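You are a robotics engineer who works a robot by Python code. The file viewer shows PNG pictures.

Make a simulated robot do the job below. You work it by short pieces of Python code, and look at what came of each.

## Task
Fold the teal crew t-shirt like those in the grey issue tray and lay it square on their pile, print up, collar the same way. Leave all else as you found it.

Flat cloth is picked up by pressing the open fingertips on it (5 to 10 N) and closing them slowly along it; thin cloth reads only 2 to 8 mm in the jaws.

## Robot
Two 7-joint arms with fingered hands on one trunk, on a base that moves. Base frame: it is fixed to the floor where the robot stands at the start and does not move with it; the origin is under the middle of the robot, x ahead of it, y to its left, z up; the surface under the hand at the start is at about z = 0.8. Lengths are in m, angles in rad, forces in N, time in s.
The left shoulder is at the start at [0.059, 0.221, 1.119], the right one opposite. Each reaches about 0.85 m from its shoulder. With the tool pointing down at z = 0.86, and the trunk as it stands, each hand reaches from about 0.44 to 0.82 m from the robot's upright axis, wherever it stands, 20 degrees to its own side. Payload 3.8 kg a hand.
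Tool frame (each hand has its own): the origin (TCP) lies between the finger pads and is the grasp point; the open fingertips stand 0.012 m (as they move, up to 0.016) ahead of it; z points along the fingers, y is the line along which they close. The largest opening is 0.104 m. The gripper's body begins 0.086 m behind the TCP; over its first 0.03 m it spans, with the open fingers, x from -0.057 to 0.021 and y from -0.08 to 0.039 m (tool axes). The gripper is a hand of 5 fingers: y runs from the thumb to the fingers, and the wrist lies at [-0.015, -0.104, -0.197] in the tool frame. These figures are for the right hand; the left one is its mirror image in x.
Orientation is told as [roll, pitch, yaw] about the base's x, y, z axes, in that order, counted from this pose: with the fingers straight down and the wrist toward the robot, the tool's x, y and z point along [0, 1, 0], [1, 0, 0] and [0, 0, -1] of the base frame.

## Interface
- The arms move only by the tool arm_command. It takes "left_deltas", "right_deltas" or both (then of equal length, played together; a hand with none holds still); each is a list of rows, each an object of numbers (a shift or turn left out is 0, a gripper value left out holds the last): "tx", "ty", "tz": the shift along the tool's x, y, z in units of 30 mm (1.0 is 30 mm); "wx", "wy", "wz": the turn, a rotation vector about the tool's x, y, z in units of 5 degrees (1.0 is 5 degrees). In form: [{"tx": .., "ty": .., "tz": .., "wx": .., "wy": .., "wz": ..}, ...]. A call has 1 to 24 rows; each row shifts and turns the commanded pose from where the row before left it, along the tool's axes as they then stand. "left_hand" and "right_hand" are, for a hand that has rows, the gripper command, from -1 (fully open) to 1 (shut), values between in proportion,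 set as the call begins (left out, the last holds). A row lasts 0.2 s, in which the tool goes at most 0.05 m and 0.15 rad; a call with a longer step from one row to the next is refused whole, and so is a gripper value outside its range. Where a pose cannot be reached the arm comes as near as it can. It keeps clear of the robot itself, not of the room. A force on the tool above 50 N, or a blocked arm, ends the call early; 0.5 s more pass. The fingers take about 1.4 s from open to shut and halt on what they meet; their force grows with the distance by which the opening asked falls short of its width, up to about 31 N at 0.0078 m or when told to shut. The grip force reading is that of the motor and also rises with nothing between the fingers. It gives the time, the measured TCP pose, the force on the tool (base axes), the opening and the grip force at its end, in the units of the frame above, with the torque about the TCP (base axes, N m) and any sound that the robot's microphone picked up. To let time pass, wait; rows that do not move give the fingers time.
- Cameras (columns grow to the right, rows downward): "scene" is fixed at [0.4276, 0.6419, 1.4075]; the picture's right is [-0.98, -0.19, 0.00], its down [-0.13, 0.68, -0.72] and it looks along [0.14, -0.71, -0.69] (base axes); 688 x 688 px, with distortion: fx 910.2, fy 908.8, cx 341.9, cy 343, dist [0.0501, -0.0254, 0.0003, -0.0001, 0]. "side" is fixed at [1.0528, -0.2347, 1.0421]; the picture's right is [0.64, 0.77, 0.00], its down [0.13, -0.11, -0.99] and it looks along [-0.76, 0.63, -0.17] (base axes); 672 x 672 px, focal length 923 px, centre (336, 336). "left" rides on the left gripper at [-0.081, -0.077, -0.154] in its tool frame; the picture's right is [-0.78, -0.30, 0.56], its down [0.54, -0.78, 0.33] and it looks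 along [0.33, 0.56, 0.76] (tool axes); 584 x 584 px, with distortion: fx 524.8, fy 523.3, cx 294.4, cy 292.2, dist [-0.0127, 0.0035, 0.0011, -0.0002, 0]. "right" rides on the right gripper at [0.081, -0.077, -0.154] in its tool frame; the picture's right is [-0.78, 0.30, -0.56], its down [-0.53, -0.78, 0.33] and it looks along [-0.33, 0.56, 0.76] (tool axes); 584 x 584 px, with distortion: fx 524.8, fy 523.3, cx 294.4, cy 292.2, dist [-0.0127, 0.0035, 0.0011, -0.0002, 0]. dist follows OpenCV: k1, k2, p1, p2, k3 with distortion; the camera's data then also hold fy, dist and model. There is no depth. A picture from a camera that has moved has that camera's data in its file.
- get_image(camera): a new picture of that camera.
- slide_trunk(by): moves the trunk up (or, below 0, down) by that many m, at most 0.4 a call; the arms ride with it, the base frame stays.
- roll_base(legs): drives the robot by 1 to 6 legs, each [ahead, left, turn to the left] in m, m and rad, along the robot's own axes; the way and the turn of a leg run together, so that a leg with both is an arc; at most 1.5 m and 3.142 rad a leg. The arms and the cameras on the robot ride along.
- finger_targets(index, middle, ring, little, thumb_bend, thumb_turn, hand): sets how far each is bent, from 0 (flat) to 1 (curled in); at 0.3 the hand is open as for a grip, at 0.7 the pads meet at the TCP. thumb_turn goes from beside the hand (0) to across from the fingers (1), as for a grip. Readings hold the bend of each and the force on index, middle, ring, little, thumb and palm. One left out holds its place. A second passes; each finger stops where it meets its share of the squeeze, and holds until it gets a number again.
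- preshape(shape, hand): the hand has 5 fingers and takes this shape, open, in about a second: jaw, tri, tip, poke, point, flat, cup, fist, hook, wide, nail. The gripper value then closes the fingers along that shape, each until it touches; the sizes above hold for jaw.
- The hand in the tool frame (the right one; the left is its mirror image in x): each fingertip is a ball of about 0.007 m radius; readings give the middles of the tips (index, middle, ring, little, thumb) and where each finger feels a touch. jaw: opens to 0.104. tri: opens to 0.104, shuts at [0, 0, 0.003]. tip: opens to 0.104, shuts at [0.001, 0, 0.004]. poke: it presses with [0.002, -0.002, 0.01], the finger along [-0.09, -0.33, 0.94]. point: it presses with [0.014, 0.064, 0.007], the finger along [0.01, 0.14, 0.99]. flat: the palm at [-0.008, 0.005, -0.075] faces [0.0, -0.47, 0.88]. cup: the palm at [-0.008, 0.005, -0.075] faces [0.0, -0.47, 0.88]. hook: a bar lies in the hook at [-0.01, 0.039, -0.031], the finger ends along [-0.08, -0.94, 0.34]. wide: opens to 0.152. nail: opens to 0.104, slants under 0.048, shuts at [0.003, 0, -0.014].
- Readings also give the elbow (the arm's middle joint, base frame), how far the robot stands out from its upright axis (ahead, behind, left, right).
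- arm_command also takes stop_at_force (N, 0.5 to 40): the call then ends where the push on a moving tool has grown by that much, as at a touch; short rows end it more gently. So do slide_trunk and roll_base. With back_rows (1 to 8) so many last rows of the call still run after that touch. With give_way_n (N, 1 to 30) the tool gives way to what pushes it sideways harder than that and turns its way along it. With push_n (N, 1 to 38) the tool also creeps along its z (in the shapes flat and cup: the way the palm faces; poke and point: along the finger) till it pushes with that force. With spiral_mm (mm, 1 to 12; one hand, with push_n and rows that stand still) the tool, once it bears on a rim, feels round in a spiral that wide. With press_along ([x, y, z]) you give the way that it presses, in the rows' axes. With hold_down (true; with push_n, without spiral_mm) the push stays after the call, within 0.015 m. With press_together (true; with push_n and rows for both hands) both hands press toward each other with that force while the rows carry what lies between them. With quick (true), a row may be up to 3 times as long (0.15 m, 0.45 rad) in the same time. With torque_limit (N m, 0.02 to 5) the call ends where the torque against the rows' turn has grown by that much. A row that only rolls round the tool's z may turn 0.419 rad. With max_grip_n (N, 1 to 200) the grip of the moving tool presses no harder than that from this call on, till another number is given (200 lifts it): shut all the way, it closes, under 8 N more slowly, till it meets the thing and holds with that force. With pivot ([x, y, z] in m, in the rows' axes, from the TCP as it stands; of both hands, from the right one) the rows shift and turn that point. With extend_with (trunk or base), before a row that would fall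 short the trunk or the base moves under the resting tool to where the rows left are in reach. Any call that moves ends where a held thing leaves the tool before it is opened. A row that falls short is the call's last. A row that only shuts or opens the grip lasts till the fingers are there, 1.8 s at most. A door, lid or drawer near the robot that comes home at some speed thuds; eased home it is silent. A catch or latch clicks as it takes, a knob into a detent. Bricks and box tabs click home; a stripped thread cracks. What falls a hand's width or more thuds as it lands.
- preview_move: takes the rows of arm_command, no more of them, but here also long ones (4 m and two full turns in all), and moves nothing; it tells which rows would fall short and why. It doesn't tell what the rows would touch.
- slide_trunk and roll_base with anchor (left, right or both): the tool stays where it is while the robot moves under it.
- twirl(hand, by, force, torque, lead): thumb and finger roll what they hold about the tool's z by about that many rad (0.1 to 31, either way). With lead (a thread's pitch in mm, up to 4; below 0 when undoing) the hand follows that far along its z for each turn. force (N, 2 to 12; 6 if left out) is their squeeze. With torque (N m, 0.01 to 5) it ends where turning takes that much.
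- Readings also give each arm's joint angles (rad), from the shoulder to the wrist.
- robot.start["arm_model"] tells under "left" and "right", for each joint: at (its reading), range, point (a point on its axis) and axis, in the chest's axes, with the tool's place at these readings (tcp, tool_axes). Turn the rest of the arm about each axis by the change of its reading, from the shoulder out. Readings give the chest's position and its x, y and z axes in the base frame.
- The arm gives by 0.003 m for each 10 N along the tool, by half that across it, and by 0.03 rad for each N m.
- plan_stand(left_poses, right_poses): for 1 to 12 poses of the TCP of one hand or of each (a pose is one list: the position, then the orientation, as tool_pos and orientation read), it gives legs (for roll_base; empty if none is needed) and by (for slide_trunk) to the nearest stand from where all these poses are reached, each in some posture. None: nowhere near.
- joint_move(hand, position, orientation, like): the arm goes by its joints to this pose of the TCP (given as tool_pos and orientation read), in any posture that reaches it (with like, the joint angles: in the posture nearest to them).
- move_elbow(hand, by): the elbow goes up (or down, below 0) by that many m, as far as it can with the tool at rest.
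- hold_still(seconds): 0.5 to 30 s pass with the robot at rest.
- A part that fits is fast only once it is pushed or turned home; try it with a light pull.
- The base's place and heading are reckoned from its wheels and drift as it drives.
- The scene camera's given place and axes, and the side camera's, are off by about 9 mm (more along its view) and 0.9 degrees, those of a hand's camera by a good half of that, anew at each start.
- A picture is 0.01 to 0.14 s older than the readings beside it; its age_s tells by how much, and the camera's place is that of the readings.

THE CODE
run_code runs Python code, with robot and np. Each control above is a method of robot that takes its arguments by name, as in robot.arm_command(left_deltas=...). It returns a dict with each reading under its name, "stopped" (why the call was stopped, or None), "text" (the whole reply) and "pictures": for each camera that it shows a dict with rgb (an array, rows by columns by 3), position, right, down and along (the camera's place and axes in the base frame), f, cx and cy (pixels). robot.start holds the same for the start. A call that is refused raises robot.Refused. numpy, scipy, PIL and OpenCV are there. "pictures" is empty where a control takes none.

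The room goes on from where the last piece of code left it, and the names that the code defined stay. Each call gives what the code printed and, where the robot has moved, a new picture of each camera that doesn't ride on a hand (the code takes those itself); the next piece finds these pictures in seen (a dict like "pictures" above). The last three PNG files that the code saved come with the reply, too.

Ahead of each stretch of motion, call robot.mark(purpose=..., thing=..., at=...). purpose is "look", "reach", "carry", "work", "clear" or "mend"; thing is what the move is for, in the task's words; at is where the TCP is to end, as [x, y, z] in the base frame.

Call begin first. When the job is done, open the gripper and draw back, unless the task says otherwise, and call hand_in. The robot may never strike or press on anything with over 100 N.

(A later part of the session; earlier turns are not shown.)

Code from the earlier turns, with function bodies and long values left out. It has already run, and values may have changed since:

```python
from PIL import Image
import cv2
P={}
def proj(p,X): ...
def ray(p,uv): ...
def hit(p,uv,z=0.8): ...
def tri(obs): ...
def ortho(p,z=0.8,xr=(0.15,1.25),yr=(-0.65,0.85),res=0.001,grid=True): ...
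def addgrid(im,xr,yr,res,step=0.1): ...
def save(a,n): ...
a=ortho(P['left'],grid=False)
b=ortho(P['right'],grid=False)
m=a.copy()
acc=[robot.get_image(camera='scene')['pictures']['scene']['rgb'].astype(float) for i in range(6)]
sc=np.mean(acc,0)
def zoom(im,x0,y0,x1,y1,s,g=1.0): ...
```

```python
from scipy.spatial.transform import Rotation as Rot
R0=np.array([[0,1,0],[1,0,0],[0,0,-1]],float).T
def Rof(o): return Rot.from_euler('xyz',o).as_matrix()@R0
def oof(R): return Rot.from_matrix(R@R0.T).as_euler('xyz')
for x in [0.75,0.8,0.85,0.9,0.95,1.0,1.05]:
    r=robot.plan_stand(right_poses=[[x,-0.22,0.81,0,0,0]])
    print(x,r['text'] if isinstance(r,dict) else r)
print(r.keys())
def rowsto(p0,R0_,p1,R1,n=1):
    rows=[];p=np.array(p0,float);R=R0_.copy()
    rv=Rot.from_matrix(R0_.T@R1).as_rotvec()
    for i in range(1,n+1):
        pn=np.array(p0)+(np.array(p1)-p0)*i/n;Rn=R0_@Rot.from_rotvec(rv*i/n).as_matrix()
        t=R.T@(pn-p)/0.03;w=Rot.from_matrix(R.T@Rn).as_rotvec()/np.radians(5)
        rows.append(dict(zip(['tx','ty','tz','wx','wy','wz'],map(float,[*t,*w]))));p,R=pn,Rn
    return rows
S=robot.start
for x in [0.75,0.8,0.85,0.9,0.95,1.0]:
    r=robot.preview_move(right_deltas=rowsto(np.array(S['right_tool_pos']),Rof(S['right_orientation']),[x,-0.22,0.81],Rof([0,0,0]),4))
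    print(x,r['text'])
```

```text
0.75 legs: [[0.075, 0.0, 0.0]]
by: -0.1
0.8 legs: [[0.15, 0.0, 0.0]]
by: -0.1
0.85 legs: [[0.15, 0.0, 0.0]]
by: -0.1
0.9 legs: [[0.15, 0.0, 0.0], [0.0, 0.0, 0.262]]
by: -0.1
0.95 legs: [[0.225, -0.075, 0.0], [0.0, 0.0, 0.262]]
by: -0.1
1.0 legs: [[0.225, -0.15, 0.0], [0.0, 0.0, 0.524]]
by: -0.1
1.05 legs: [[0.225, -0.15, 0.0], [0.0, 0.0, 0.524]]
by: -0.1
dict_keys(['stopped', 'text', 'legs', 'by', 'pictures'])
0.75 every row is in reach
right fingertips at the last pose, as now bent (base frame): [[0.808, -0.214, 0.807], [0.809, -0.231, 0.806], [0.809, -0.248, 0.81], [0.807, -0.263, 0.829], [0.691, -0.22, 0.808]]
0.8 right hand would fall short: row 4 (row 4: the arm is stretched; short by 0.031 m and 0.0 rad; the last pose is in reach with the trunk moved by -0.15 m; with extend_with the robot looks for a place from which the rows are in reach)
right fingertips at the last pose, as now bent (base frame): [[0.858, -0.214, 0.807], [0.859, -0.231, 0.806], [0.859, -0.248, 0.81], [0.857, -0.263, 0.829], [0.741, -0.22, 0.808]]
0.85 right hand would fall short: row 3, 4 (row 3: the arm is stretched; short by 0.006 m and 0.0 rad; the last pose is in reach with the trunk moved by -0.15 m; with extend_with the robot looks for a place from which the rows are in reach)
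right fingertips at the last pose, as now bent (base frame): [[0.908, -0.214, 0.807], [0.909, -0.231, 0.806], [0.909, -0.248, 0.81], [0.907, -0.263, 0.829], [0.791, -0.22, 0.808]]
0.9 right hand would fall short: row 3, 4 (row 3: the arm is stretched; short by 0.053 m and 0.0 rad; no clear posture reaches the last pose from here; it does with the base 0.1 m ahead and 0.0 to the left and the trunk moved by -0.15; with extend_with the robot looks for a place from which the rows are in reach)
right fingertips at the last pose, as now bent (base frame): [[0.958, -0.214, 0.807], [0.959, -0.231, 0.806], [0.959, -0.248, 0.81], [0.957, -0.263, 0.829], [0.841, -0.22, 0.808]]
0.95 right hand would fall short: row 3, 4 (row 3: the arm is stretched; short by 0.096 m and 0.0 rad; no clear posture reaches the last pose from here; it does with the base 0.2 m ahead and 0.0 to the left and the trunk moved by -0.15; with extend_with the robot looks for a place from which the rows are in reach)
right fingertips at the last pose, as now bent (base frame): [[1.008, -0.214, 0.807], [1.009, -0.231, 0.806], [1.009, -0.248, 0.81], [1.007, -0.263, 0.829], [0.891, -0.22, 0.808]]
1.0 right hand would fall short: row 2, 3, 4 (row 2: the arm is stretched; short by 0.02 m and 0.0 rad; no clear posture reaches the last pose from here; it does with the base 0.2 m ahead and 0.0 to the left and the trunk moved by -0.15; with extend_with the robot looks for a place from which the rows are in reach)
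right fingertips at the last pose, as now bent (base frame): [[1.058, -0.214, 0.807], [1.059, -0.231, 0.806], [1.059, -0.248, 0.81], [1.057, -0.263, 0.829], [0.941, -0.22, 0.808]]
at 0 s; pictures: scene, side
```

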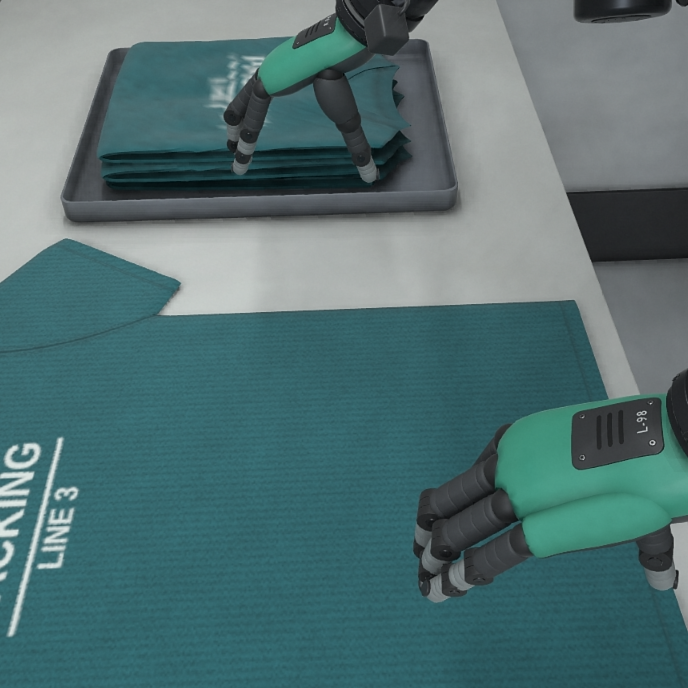

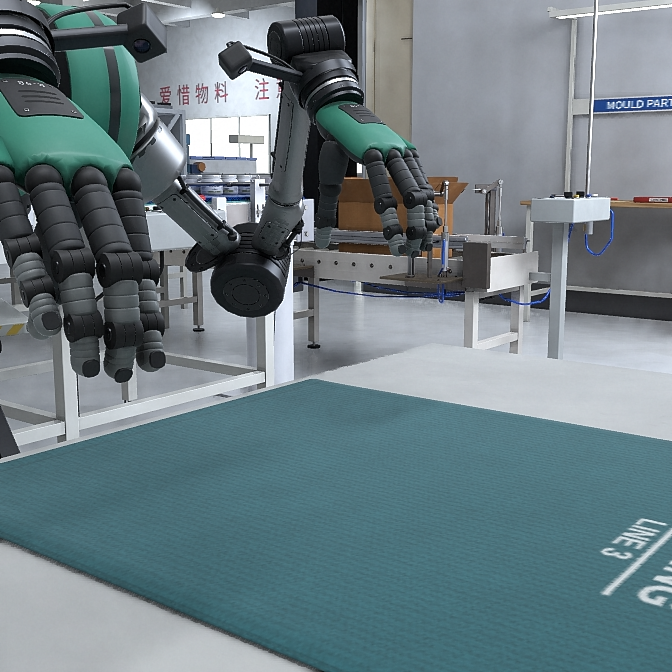

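```python
AM=robot.start['arm_model']
def fk(h,q,full=False):
    m=AM[h];R=np.eye(3);t=np.zeros(3);pts=[];axs=[]
    for i in range(7):
        a=np.array(m['axis'][i]);a/=np.linalg.norm(a);p=np.array(m['point'][i])
        pts.append(R@p+t);axs.append(R@a)
        Ri=Rot.from_rotvec(a*(q[i]-m['at'][i])).as_matrix()
        t=R@(p-Ri@p)+t;R=R@Ri
    P_=R@np.array(m['tcp'])+t;Rt=R@np.array(m['tool_axes']).T
    return (P_,Rt,np.array(pts),np.array(axs)) if full else (P_,Rt)
Cp=np.array(S['chest position']);CR=np.array(S['chest axes']).T
for h in ['left','right']:
    p,R,pts,axs=fk(h,S[h+'_joint angles'],True)
    print(h,CR@p+Cp,S[h+'_tool_pos'],oof(CR@R))
    print(np.round((pts-p)@R,3)); print(np.round(axs@R,3))
    print(np.linalg.norm(pts[3]-pts[1]),np.linalg.norm(pts[5]-pts[3]))
def prev(x,z,y=-0.22):
    r=robot.preview_move(right_deltas=rowsto(np.array(S['right_tool_pos']),Rof(S['right_orientation']),[x,y,z],Rof([0,0,0]),1))
    return r['text'].split('\n')[0]
for z in [0.65,0.81,0.95]:
    for x in np.arange(0.76,0.92,0.02):
        t=prev(x,z);print(z,round(x,2),t[40:200])
```

```text
left [0.37115421 0.3505823  0.97305843] [0.3714, 0.3508, 0.9726] [-0.00826771 -0.00318866 -0.00181222]
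[[-0.2   -0.311 -0.146]
 [-0.131 -0.311 -0.146]
 [-0.071 -0.317 -0.083]
 [ 0.082 -0.305  0.055]
 [ 0.076 -0.228 -0.022]
 [ 0.015 -0.104 -0.197]
 [ 0.015 -0.071 -0.153]]
[[-1.     0.002  0.008]
 [ 0.003  0.997  0.082]
 [-0.685  0.061 -0.726]
 [-0.58   0.557  0.595]
 [ 0.273 -0.555  0.786]
 [-0.958 -0.228  0.172]
 [-0.    -0.602 -0.799]]
0.29348514481893523 0.3293197391166425
right [ 0.59215882 -0.03351258  0.95278167] [0.5926, -0.0334, 0.9532] [-0.00676599  0.00783424 -0.00398533]
[[-0.122 -0.534 -0.162]
 [-0.191 -0.534 -0.161]
 [-0.223 -0.457 -0.132]
 [-0.275 -0.266 -0.075]
 [-0.198 -0.196 -0.108]
 [-0.015 -0.104 -0.197]
 [-0.015 -0.071 -0.153]]
[[-1.     0.004  0.007]
 [ 0.005 -0.358  0.934]
 [-0.367  0.868  0.334]
 [-0.487  0.127 -0.864]
 [ 0.819  0.411 -0.401]
 [-0.571  0.656 -0.494]
 [ 0.     0.602  0.799]]
0.29348159652602873 0.3293203397239414
0.65 0.76 1: the arm is stretched; short by 0.046 m and 0.0 rad; the last pose is in reach with the trunk moved by -0.1 m; with extend_with the robot looks for a place fr
0.65 0.78 1: the arm is stretched; short by 0.07 m and 0.0 rad; the last pose is in reach with the trunk moved by -0.15 m; with extend_with the robot looks for a place fr
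0.65 0.8 1: the arm is stretched; short by 0.095 m and 0.0 rad; the last pose is in reach with the trunk moved by -0.15 m; with extend_with the robot looks for a place f
0.65 0.82 1: the arm is stretched; short by 0.118 m and 0.0 rad; the last pose is in reach with the trunk moved by -0.2 m; with extend_with the robot looks for a place fr
0.65 0.84 1: the arm is stretched; short by 0.14 m and 0.0 rad; the last pose is in reach with the trunk moved by -0.15 m; with extend_with the robot looks for a place fr
0.65 0.86 1: the arm is stretched; short by 0.161 m and 0.0 rad; the last pose is in reach with the trunk moved by -0.2 m; with extend_with the robot looks for a place fr
0.65 0.88 1: the arm is stretched; short by 0.183 m and 0.0 rad; the last pose is in reach with the trunk moved by -0.2 m; with extend_with the robot looks for a place fr
0.65 0.9 1: the arm is stretched; short by 0.205 m and 0.0 rad; no clear posture reaches the last pose from here; it does with the base 0.1 m ahead and 0.0 to the left a
0.65 0.92 1: the arm is stretched; short by 0.224 m and 0.0 rad; no clear posture reaches the last pose from here; it does with the base 0.2 m ahead and 0.0 to the left a
0.81 0.76 
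0.81 0.78 1: the arm is stretched; short by 0.004 m and 0.0 rad; the last pose is in reach with the trunk moved by -0.1 m; with extend_with the robot looks for a place fr
0.81 0.8 1: the arm is stretched; short by 0.031 m and 0.0 rad; the last pose is in reach with the trunk moved by -0.15 m; with extend_with the robot looks for a place f
0.81 0.82 1: the arm is stretched; short by 0.057 m and 0.0 rad; the last pose is in reach with the trunk moved by -0.1 m; with extend_with the robot looks for a place fr
0.81 0.84 1: the arm is stretched; short by 0.081 m and 0.0 rad; the last pose is in reach with the trunk moved by -0.15 m; with extend_with the robot looks for a place f
0.81 0.86 1: the arm is stretched; short by 0.105 m and 0.0 rad; the last pose is in reach with the trunk moved by -0.2 m; with extend_with the robot looks for a place fr
0.81 0.88 1: the arm is stretched; short by 0.127 m and 0.0 rad; no clear posture reaches the last pose from here; it does with the base 0.1 m ahead and 0.0 to the left a
0.81 0.9 1: the arm is stretched; short by 0.15 m and 0.0 rad; no clear posture reaches the last pose from here; it does with the base 0.1 m ahead and 0.0 to the left an
0.81 0.92 1: the arm is stretched; short by 0.171 m and 0.0 rad; no clear posture reaches the last pose from here; it does with the base 0.2 m ahead and 0.0 to the left; 
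0.95 0.76 
0.95 0.78 
0.95 0.8 1: the arm is stretched; short by 0.018 m and 0.0 rad; the last pose is in reach with the trunk moved by -0.05 m; with extend_with the robot looks for a place f
0.95 0.82 1: the arm is stretched; short by 0.044 m and 0.0 rad; no clear posture reaches the last pose from here; it does with the base 0.1 m ahead and 0.0 to the left; 
0.95 0.84 1: the arm is stretched; short by 0.068 m and 0.0 rad; no clear posture reaches the last pose from here; it does with the base 0.1 m ahead and 0.0 to the left; 
0.95 0.86 1: the arm is stretched; short by 0.092 m and 0.0 rad; no clear posture reaches the last pose from here; it does with the base 0.1 m ahead and 0.0 to the left a
0.95 0.88 1: the arm is stretched; short by 0.115 m and 0.0 rad; no clear posture reaches the last pose from here; it does with the base 0.2 m ahead and 0.0 to the left; 
0.95 0.9 1: the arm is stretched; short by 0.136 m and 0.0 rad; no clear posture reaches the last pose from here; it does with the base 0.2 m ahead and 0.0 to the left; 
0.95 0.92 1: the arm is stretched; short by 0.159 m and 0.0 rad; no clear posture reaches the last pose from here; it does with the base 0.2 m ahead and 0.0 to the left;
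at 0 s; pictures: scene, side
```

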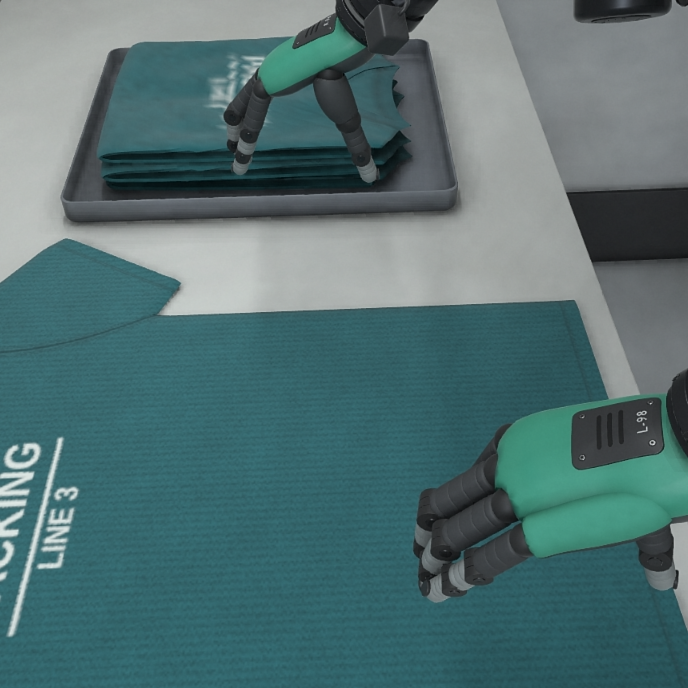

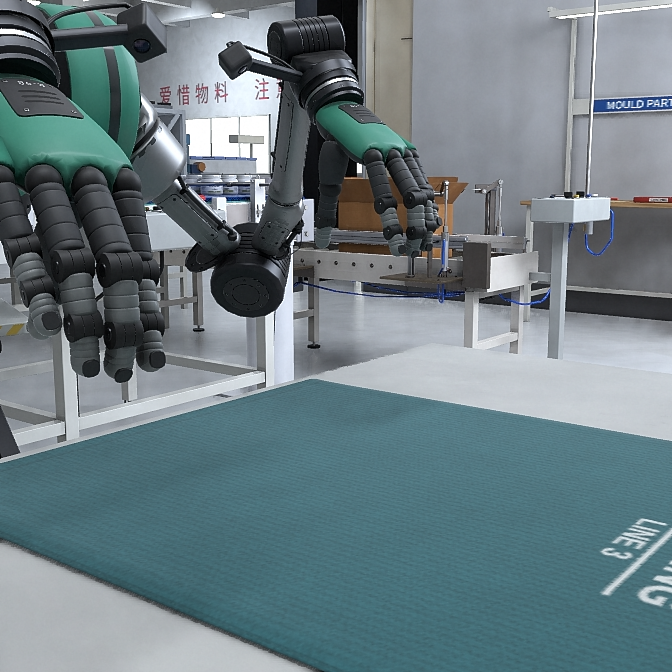

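```python
save(zoom(P['left']['rgb'],100,0,400,200,5,0.8),'z1.png')
save(zoom(P['right']['rgb'],130,0,450,290,4,0.8),'z2.png')
save(zoom(P['side']['rgb'],0,300,672,672,2,0.8),'z3.png')
```

```text
at 0 s; pictures: z1.png, z2.png, z3.png
```

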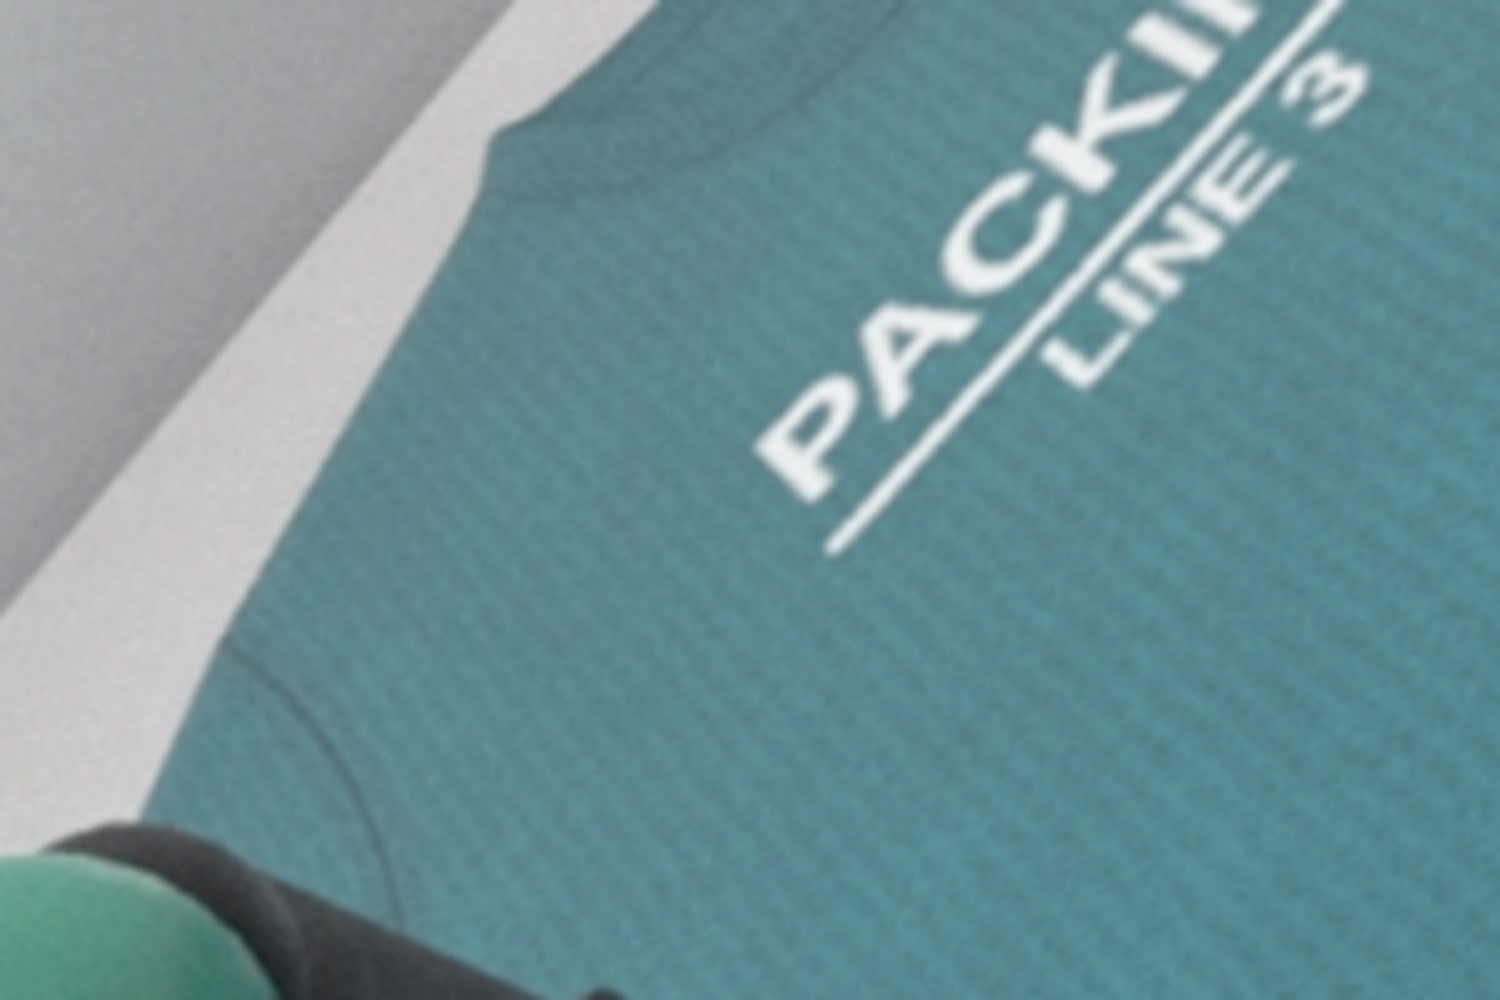

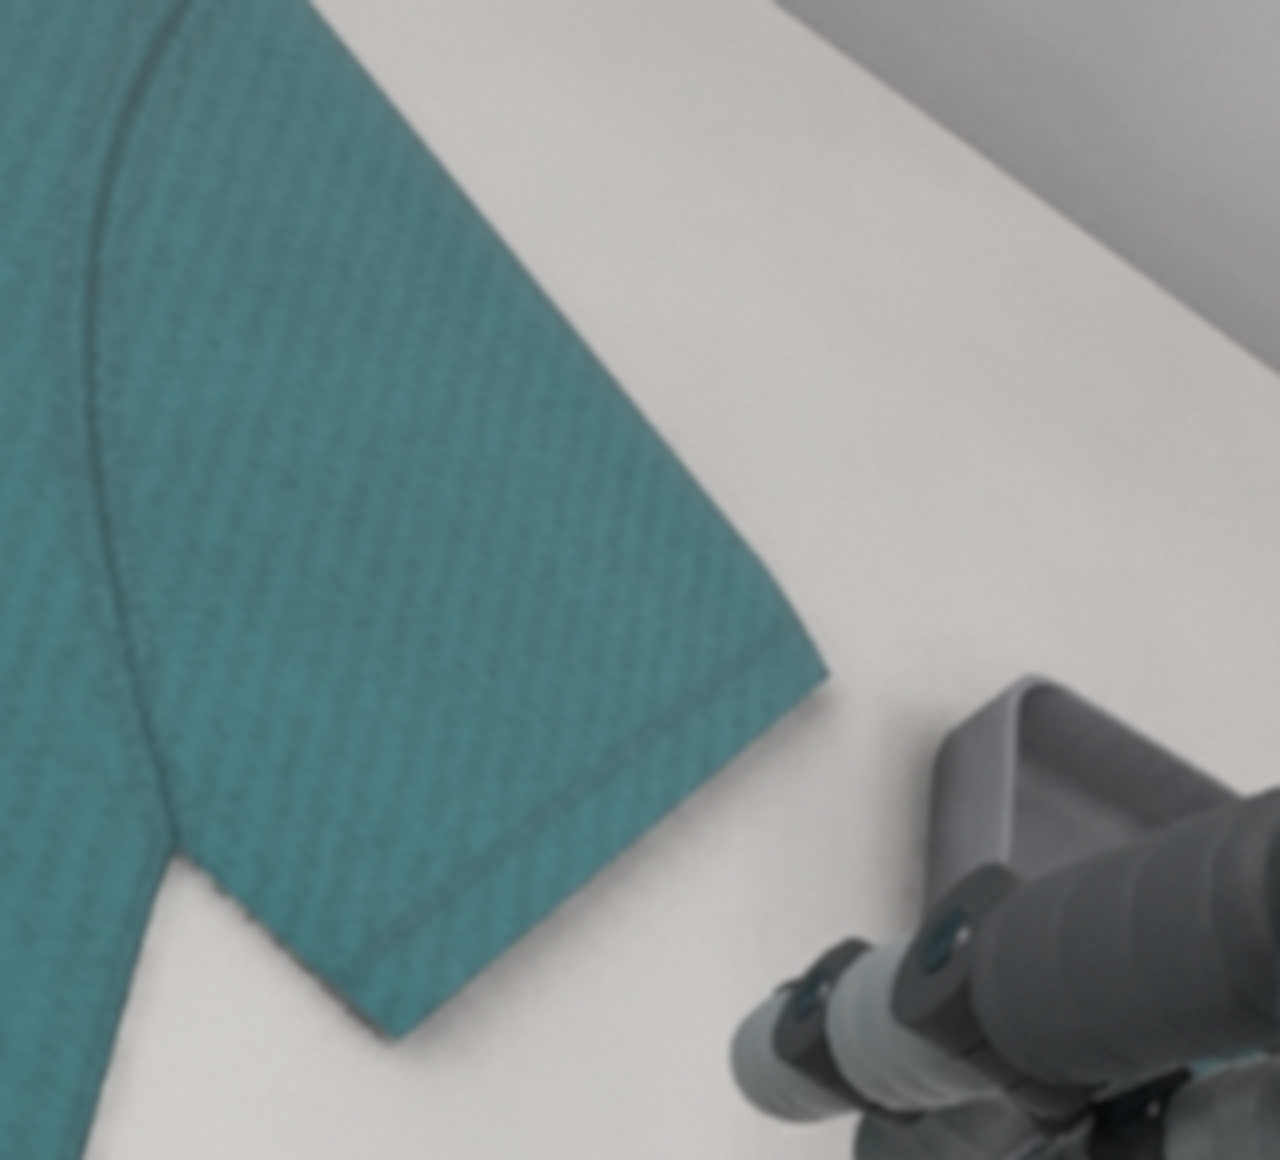

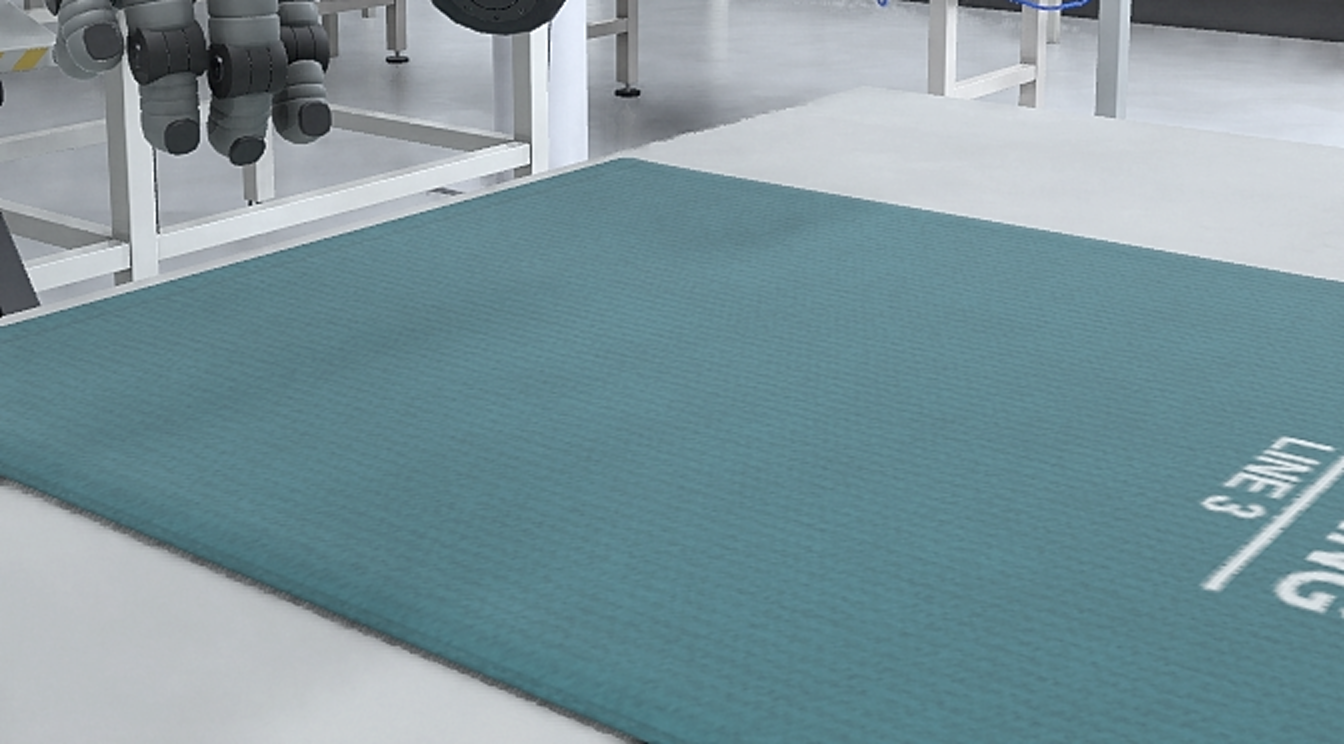

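```python
def tips(S,h):
    return np.array(S[h+'_tool_pos'])+np.array(S[h+'_fingertips'])@Rof(S[h+'_orientation']).T
def overlay(p,pts,box,s,rad=0.007,g=0.8):
    im=zoom(p['rgb'],*box,s,g)
    for X in pts:
        uv=proj(p,X)
        if np.isnan(uv).any(): continue
        r=rad*p['f']/((X-p['position'])@p['along'])
        c=((uv-np.array(box[:2])+0.5)*s)
        cv2.circle(im,(int(c[0]),int(c[1])),int(r*s),(255,0,0),1,cv2.LINE_AA)
    return im
TL,TR=tips(S,'left'),tips(S,'right')
a=overlay(P['scene'],TR,(200,110,400,210),6);b=overlay(P['scene'],TL,(388,500,688,630),4)
save(np.vstack([a,b]),'z1.png')
a=overlay(P['side'],TR,(0,290,200,400),6);b=overlay(P['side'],TL,(280,190,480,280),6)
save(np.vstack([a,b]),'z2.png')
a=overlay(P['left'],TL,(140,200,440,584),2);b=overlay(P['right'],TR,(200,200,500,584),2)
save(np.hstack([a,b]),'z3.png')
print(proj(P['scene'],TR),proj(P['scene'],TL),proj(P['side'],TR),proj(P['side'],TL))
```

```text
[[242.45439851 175.6466107 ]
 [246.46744731 166.28149654]
 [251.4361103  152.48955309]
 [255.59072302 125.2125132 ]
 [371.23941319 184.80590726]] [[440.71017774 547.16447371]
 [435.84233465 574.44468561]
 [430.43547811 598.02019159]
 [434.9851345  605.08997543]
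 [657.18031626 593.5270974 ]] [[139.2477381  367.46185496]
 [106.71397046 376.06765554]
 [ 72.78960793 371.24889637]
 [ 36.15858043 333.73084853]
 [ 33.57075421 335.659872  ]] [[389.05020809 255.47218495]
 [402.40643241 257.16445883]
 [416.39138885 252.65843568]
 [426.4843955  230.1477911 ]
 [315.05728064 248.19459103]]
at 0 s; pictures: z1.png, z2.png, z3.png
```

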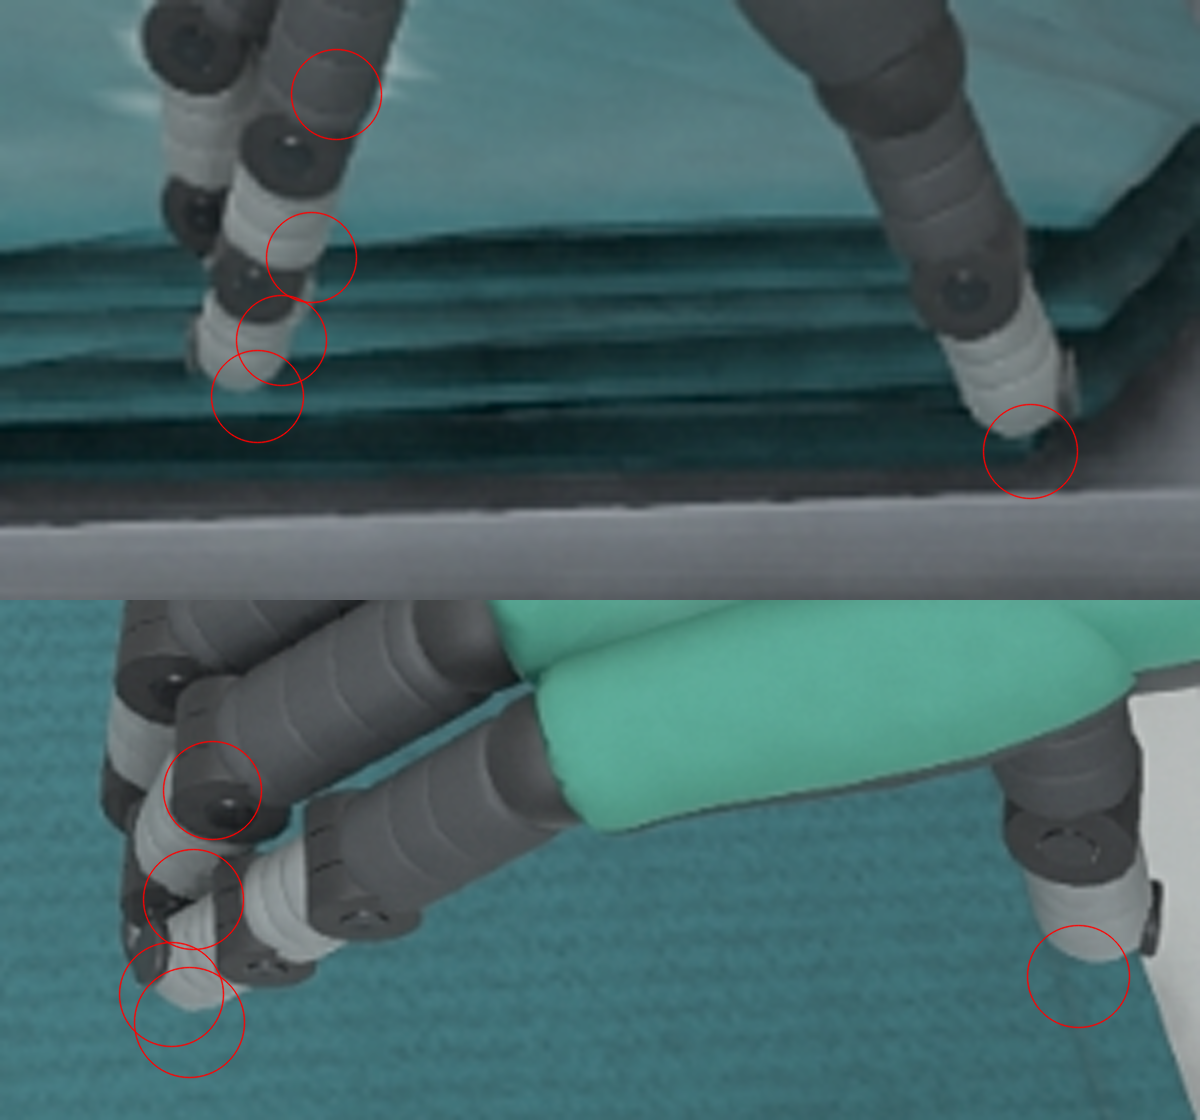

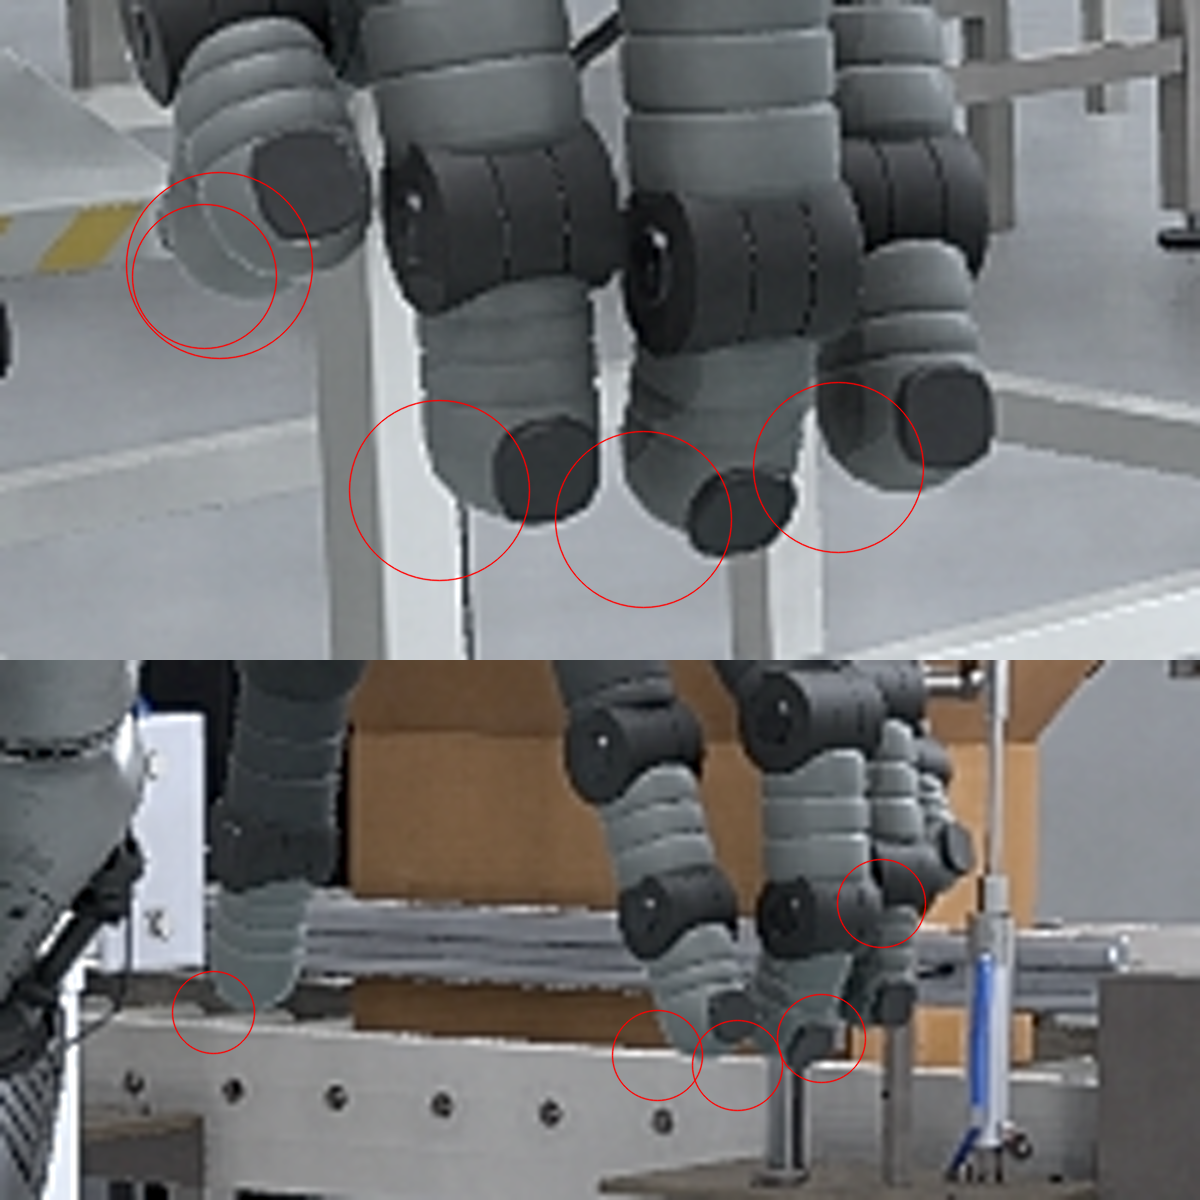

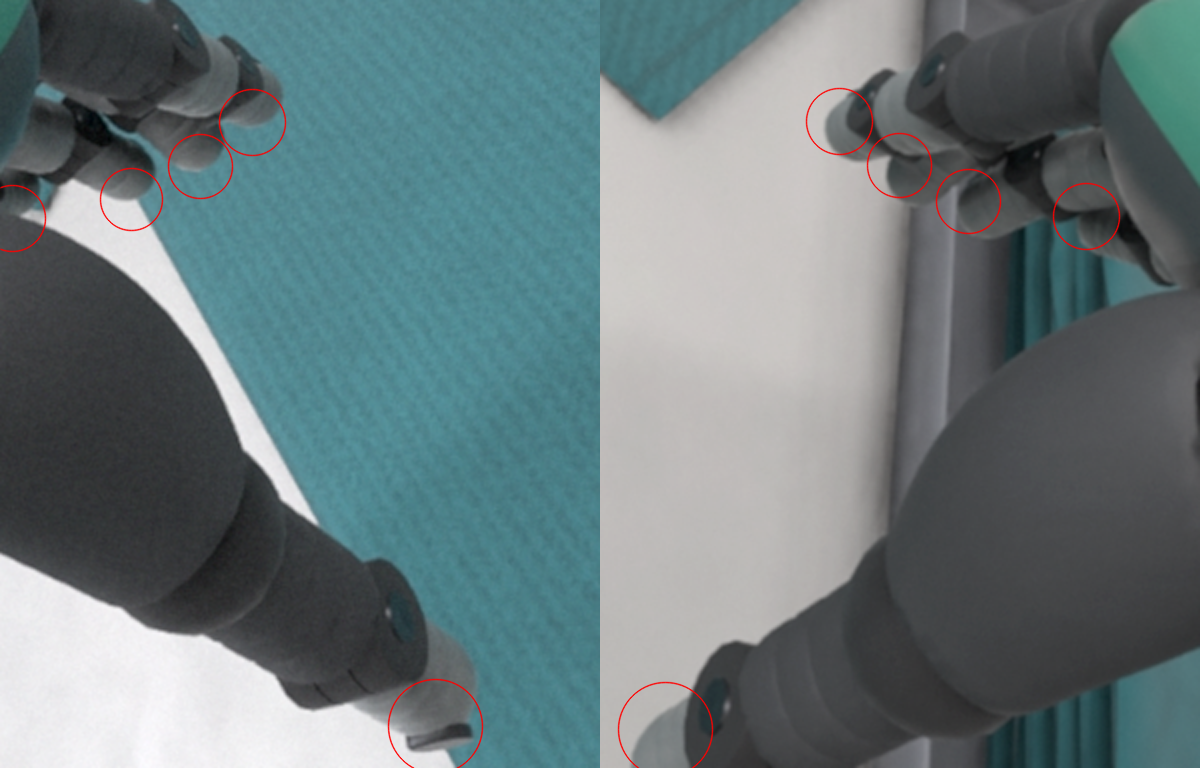

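```python
from scipy.optimize import least_squares
def adj(p,d):
    q=dict(p);M=np.array([p['right'],p['down'],p['along']]).T
    q['position']=p['position']+M@d[:3];M=M@Rot.from_rotvec(d[3:]).as_matrix()
    q['right'],q['down'],q['along']=M.T
    return q
cams=['scene','side','left','right']
tipobs=[('scene',TR[0],(240,167.3)),('scene',TR[4],(368.8,174.8)),('scene',TL[4],(661.3,577.5)),('scene',TL[3],(438.3,589)),
('side',TR[0],(150,357.8)),('side',TR[1],(118.2,367)),('side',TR[2],(84.2,362.3)),('side',TR[4],(40.3,327.5)),('side',TL[4],(322.2,240.8)),('side',TL[0],(396.5,248.2)),
('left',TL[0],(264.5,248)),('left',TL[1],(236,270)),('left',TL[2],(201,284)),('right',TR[0],(328.5,263.5)),('right',TR[1],(359,287)),('right',TR[2],(394,303))]
# shirt frame: a along length from hem, b to the left from the centre line
feat0={'hem':(0,0.25),'pit':(0.42,0.25),'slow':(0.40,0.30),'stip':(0.53,0.38),'rule':(0.485,0.092),'Lc':(0.46,0.04),'coll':(0.71,0.08),'seam':(0.66,0.21)}
fobs=[('scene','hem',-1,(575.5,300)),('scene','pit',-1,(158,315.3)),('scene','slow',-1,(181,284)),('scene','stip',-1,(66,238.5)),('scene','rule',-1,(61,437.5)),('scene','rule',1,(10.5,635.5)),('scene','Lc',1,(59,569)),
('left','rule',1,(265.5,109.9)),('left','Lc',1,(316.5,77.7)),('left','coll',1,(198.5,26.1)),('left','seam',1,(143.9,127.9)),
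('right','pit',-1,(173.3,213.3)),('right','slow',-1,(228.8,259.8)),('right','stip',-1,(337,168.3)),
('side','rule',-1,(605,594)),('side','Lc',1,(640.5,518)),('side','hem',1,(313,378))]
fn=list(feat0)
def unpack(x):
    D={c:x[6*i:6*i+6] for i,c in enumerate(cams)}
    zs,x0,y0,th,tht,uf,ub=x[24:31];F={n:x[31+2*i:33+2*i] for i,n in enumerate(fn)}
    return D,zs,x0,y0,th,tht,uf,ub,F,x[-6:-3],x[-3:]
def res(x):
    D,zs,x0,y0,th,tht,uf,ub,F,oL,oR=unpack(x);r=[]
    C={c:adj(P[c],D[c]) for c in cams}
    C['left']['position']=C['left']['position']+oL;C['right']['position']=C['right']['position']+oR
    for c in cams:
        k=1 if c in('scene','side') else 0.6
        r+=list(D[c][:3]/(k*np.array([.005,.005,.008])))+list(D[c][3:]/(k*0.01))
    r+=list(oL/0.002)+list(oR/0.002)
    for c,X,uv in tipobs:
        o=oL if X[1]>0.2 else oR
        r+=list((proj(C[c],X+o)-uv)/(2 if c in('scene','side') else 3))
    ea=np.array([np.cos(th),np.sin(th),0]);eb=np.array([-np.sin(th),np.cos(th),0]);O=np.array([x0,y0,zs])
    for c,n,s,uv in fobs:
        r+=list((proj(C[c],O+F[n][0]*ea+s*F[n][1]*eb)-uv)/1.5)
    r.append(F['hem'][0]/1e-4);r.append((F['hem'][1]-F['pit'][1])/0.003)
    for c,uv,s in [('left',(211,301),1),('left',(367,583),1),('side',(671,440),1),('right',(71,583),-1)]:
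        r.append(((hit(C[c],uv,zs)-O)@eb-s*F['hem'][1])/0.003)
    r.append(((hit(C['side'],(0,464),zs)-O)@ea)/0.004)
    eu=np.array([np.cos(tht),np.sin(tht),0])
    for c,uv,u in [('left',(202,0),ub),('left',(46,188),ub),('right',(323,0),ub),('right',(583,192),ub),('scene',(497,0),uf),('scene',(640,397),uf),('side',(0,458),uf),('side',(430,343),uf)]:
        r.append((hit(C[c],uv,zs-0.005)@eu-u)/0.004)
    r.append((zs-0.805)/0.01)
    return np.array(r)
x0=np.r_[np.zeros(24),0.805,0.27,0.16,0.23,0.23,0.27,1.05,np.ravel([feat0[n] for n in fn]),np.zeros(6)]
sol=least_squares(res,x0,x_scale=0.01)
D,zs,sx,sy,th,tht,uf,ub,F,oL,oR=unpack(sol.x)
print(sol.cost,np.round(sol.fun,1));print({c:np.round(D[c],4) for c in D});print(zs,sx,sy,np.degrees(th),np.degrees(tht),uf,ub,oL,oR);print({n:np.round(F[n],3) for n in F})
print(np.round(np.sqrt(np.diag(np.linalg.inv(sol.jac.T@sol.jac)))[24:],4))
```

```text
10.908054160746381 [ 0.3  0.9 -0.1 -0.4 -0.3  1.2 -1.1  0.6  0.8 -0.3 -0.1 -0.1  0.2  1.3
  0.6 -1.1  0.3 -0.3 -0.9 -0.4  0.   0.5 -1.   0.6 -0.2 -0.   0.3  0.7
  0.   0.2  0.   0.1  0.1  0.1 -0.3 -0.4  0.2  0.6  0.3  0.3 -0.2 -0.
 -0.3 -0.2  0.8 -0.2 -0.4  0.3  0.   0.1 -0.5 -0.3  0.2 -0.1  0.3  0.8
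  0.1  0.4 -0.1 -0.2 -0.2  0.4  0.1  0.5  0.7 -0.3  0.3 -0.1 -0.3 -0.3
 -1.2  0.4  0.1 -0.   0.5 -0.3  0.4  0.  -0.3  0.2  0.  -0.   0.  -0.
 -0.  -0.6  0.  -0.2 -0.3  0.3 -0.8  0.6  0.4  0.1 -0.1  0.1  0.  -0.2
 -0.4  0.4 -0.8  0.2 -0.2  0.   0.1 -0.4  0.3 -0.2  0.2  0.2 -0.2 -0. ]
{'scene': array([ 0.0013,  0.0044, -0.0006, -0.0043, -0.003 ,  0.012 ]), 'side': array([-0.0055,  0.0031,  0.0064, -0.0027, -0.0014, -0.001 ]), 'left': array([ 0.0007,  0.004 ,  0.0028, -0.0068,  0.0015, -0.0018]), 'right': array([-0.0027, -0.0011,  0.0002,  0.0032, -0.0059,  0.0037])}
0.8045192380143648 0.27606766807822064 0.1715668400421222 13.059313275429654 12.640964447593602 0.2773116470707493 1.0540754777707078 [-3.28527038e-04 -1.62221741e-05  6.11811192e-04] [1.43175079e-03 3.76582593e-05 4.39122606e-04]
{'hem': array([0.   , 0.245]), 'pit': array([0.412, 0.246]), 'slow': array([0.394, 0.292]), 'stip': array([0.526, 0.376]), 'rule': array([0.481, 0.091]), 'Lc': array([0.457, 0.038]), 'coll': array([0.699, 0.075]), 'seam': array([0.64 , 0.208])}
[0.0018 0.0025 0.0022 0.0039 0.0049 0.0035 0.0048 0.0001 0.002  0.0027
 0.002  0.0026 0.0021 0.0032 0.0027 0.0028 0.0009 0.0027 0.0012 0.006
 0.0026 0.0055 0.0028 0.0016 0.0017 0.0015 0.0017 0.0017 0.0015]
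at 0 s; pictures: none, as the robot has not moved
```

```python
TH=np.radians(13.0)
RT=Rot.from_euler('z',TH).as_matrix()
def W(u,v,z): return RT@np.array([u,v,z])
def T(X): return np.asarray(X)@RT
def cam(c):
    p=robot.get_image(camera=c)['pictures'][c]
    return adj(p,D[c])
def tcam(p):
    q=dict(p)
    for k in ['position','right','down','along']: q[k]=T(p[k])
    return q
CS=adj(P['scene'],D['scene']);CD=adj(P['side'],D['side'])
print('hem centre',T([sx,sy,zs]))
for z in [0.85,0.86,0.87]:
    print(z,[np.round(T(hit(CS,uv,z))[:2],3).tolist() for uv in [(99,157),(135,43),(411,125.5),(399,67),(383,147.5),(200,152)]])
for n,uv,z in [('tip3',(412,156),0.82),('tip2',(411,141),0.842),('bot',(150,190),0.806),('rim',(61,197),0.83),('rim',(457,188),0.83),('rim',(110,50),0.83),('rim',(428,41),0.83),('foot',(75,221.5),0.8),('foot',(445,210.5),0.8),('rimtop',(75,202.5),0.83)]:
    print(n,np.round(T(hit(CS,uv,z)),3))
def ik(h,p,R,q0,w=None,elb=None):
    rg=np.array(AM[h]['range'])
    def f(q):
        P_,Rt,pts,_=fk(h,q,True)
        return np.r_[(P_-p)*100,Rot.from_matrix(Rt@R.T).as_rotvec()*30,(q-q0)*0.02]
    s=least_squares(f,np.clip(q0,rg[:,0]+0.031,rg[:,1]-0.031),bounds=(rg[:,0]+0.03,rg[:,1]-0.03))
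    return s.x,np.linalg.norm(s.fun[:3])/100,np.linalg.norm(s.fun[3:6])/30
def ori(yaw,pitch=0,roll=0):
    # table frame: yaw about z; pitch>0 tips the fingers forward; roll>0 tips the fingers to the hand's right
    return Rot.from_euler('z',yaw,degrees=True).as_matrix()@Rot.from_euler('y',-pitch,degrees=True).as_matrix()@Rot.from_euler('x',-roll,degrees=True).as_matrix()@R0
print(ori(90,0,25)[:,2])
def chest(bu,bv,hd,cx,cz,pit):
    Rz=Rot.from_euler('z',hd,degrees=True).as_matrix()
    return np.array([bu,bv,0])+Rz@np.array([cx,0,cz]),Rz@Rot.from_euler('y',pit,degrees=True).as_matrix()
def test(h,ch,p,R,q0=None):
    cp,cR=ch
    q,e1,e2=ik(h,cR.T@(np.array(p)-cp),cR.T@R,np.array(S[h+'_joint angles']) if q0 is None else q0)
    pts=fk(h,q,True)[2]@cR.T+cp
    return q,e1,e2,pts
for hd in [40,50,60]:
  for bv in [-0.25,-0.32,-0.4]:
    ch=chest(0.03,bv,hd,0.085,1.0,25)
    a=test('right',ch,[0.94,-0.035,0.81],ori(72,0,25));b=test('left',ch,[0.34,-0.035,0.81],ori(80,0,0))
    print(hd,bv,'R',np.round(a[0],2),round(a[1],3),round(np.linalg.norm(a[3][5]-a[3][1]),3),'L',np.round(b[0],2),round(b[1],3),np.round(b[3][3],2))
```

```text
hem centre [0.30758621 0.10506788 0.80451924]
0.85 [[0.802, -0.357], [0.796, -0.635], [0.449, -0.406], [0.451, -0.549], [0.484, -0.36], [0.69, -0.362]]
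0.86 [[0.798, -0.341], [0.792, -0.614], [0.451, -0.389], [0.453, -0.529], [0.486, -0.344], [0.688, -0.346]]
0.87 [[0.793, -0.325], [0.787, -0.593], [0.453, -0.372], [0.455, -0.51], [0.487, -0.328], [0.686, -0.33]]
tip3 [ 0.448 -0.388  0.82 ]
tip2 [ 0.45  -0.385  0.842]
bot [ 0.752 -0.355  0.806]
rim [ 0.84  -0.311  0.83 ]
rim [ 0.406 -0.305  0.83 ]
rim [ 0.836 -0.658  0.83 ]
rim [ 0.401 -0.66   0.83 ]
foot [ 0.831 -0.306  0.8  ]
foot [ 0.417 -0.305  0.8  ]
rimtop [ 0.823 -0.299  0.83 ]
[ 4.22618262e-01 -9.38401050e-17 -9.06307787e-01]
40 -0.25 R [ 1.88  0.46 -0.75  0.37  1.01 -0.97 -0.95] 0.0 0.62 L [ 2.28  0.07 -1.64  2.13  1.52 -1.98  2.7 ] 0.0 [0.2  0.17 1.06]
40 -0.32 R [ 1.94  0.29 -0.79  0.19  0.98 -0.86 -0.92] 0.019 0.623 L [ 2.24  0.31 -1.65  2.21  1.38 -1.98  2.52] 0.0 [0.16 0.15 1.05]
40 -0.4 R [ 1.95  0.2  -0.95  0.19  1.04 -0.77 -0.78] 0.05 0.623 L [ 2.14  0.57 -1.6   2.23  1.2  -1.98  2.26] 0.0 [0.09 0.12 1.02]
50 -0.25 R [ 1.65  0.86 -0.68  0.8   1.06 -1.06 -0.79] 0.0 0.594 L [ 2.24 -0.11 -1.6   1.99  1.42 -1.98  2.56] 0.0 [0.17 0.16 1.05]
50 -0.32 R [ 1.86  0.59 -0.75  0.39  0.99 -0.97 -0.88] 0.0 0.62 L [ 2.18  0.1  -1.6   2.05  1.29 -1.98  2.39] 0.0 [0.12 0.14 1.03]
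50 -0.4 R [ 1.93  0.4  -0.69  0.19  0.85 -0.84 -0.85] 0.025 0.623 L [ 2.06  0.32 -1.54  2.06  1.11 -1.98  2.15] 0.0 [0.07 0.1  1.  ]
60 -0.25 R [ 1.4   1.19 -0.55  0.96  1.2  -1.04 -0.76] 0.0 0.577 L [ 2.2  -0.29 -1.57  1.85  1.32 -1.98  2.42] 0.0 [0.13 0.14 1.03]
60 -0.32 R [ 1.63  0.98 -0.66  0.75  1.06 -1.03 -0.76] 0.0 0.599 L [ 2.11 -0.1  -1.56  1.9   1.19 -1.98  2.25] 0.0 [0.09 0.11 1.01]
60 -0.4 R [ 1.92  0.62 -0.53  0.19  0.77 -0.91 -0.93] 0.006 0.623 L [ 1.99  0.09 -1.49  1.89  1.   -1.98  2.01] 0.0 [0.05 0.07 0.98]
at 0 s; pictures: none, as the robot has not moved
```

```python
def ikm(h,ch,p,R,q0=None):
    cp,cR=ch;p_=cR.T@(np.array(p)-cp);R_=cR.T@R
    rg=np.array(AM[h]['range']);q0=np.array(S[h+'_joint angles']) if q0 is None else q0
    def f(q):
        P_,Rt=fk(h,q)
        m=np.minimum(q-rg[:,0],rg[:,1]-q)
        return np.r_[(P_-p_)*300,Rot.from_matrix(Rt@R_.T).as_rotvec()*100,np.maximum(0.5-m,0),(q-q0)*0.01]
    s=least_squares(f,np.clip(q0,rg[:,0]+0.011,rg[:,1]-0.011),bounds=(rg[:,0]+0.01,rg[:,1]-0.01),max_nfev=60)
    q=s.x;pts=fk(h,q,True)[2]@cR.T+cp
    return q,np.linalg.norm(s.fun[:3])/300,np.minimum(q-rg[:,0],rg[:,1]-q).min(),pts
for hd in [50,58,66]:
  for bv in [-0.28,-0.35,-0.42]:
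    ch=chest(0.03,bv,hd,0.075,1.026,22)
    a=ikm('right',ch,[0.94,-0.032,0.81],ori(72,0,25));b=ikm('left',ch,[0.34,-0.032,0.81],ori(72,0,8))
    print(hd,bv,'R',round(a[1],3),round(np.linalg.norm(a[3][5]-a[3][1]),3),'L',np.round(b[0],2),round(b[1],3),round(b[2],2),np.round(b[3][3],2))
```

```text
50 -0.28 R 0.0 0.614 L [ 2.45  0.04 -1.84  2.18  1.35 -1.54  2.56] 0.0 0.34 [0.11 0.14 1.14]
50 -0.35 R 0.015 0.623 L [ 2.39  0.26 -1.9   2.2   1.23 -1.51  2.39] 0.0 0.31 [0.07 0.11 1.13]
50 -0.42 R 0.043 0.623 L [ 2.11  0.51 -1.73  2.17  1.   -1.63  2.1 ] 0.0 0.34 [0.01 0.09 1.05]
58 -0.28 R 0.0 0.597 L [ 2.38 -0.08 -1.78  2.07  1.3  -1.55  2.46] 0.0 0.32 [0.09 0.13 1.12]
58 -0.35 R 0.0 0.622 L [ 2.32  0.12 -1.82  2.08  1.19 -1.51  2.3 ] 0.0 0.43 [0.04 0.1  1.11]
58 -0.42 R 0.025 0.623 L [ 2.15  0.31 -1.75  2.04  1.04 -1.53  2.07] 0.0 0.47 [-0.    0.06  1.06]
66 -0.28 R 0.0 0.586 L [ 2.31 -0.2  -1.73  1.96  1.23 -1.56  2.35] 0.0 0.2 [0.06 0.12 1.1 ]
66 -0.35 R 0.0 0.608 L [ 2.12 -0.01 -1.69  1.96  1.05 -1.62  2.14] 0.0 0.39 [0.02 0.09 1.06]
66 -0.42 R 0.012 0.623 L [ 2.11  0.13 -1.71  1.9   1.02 -1.51  1.98] 0.0 0.5 [-0.02  0.04  1.05]
at 0 s; pictures: none, as the robot has not moved
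```

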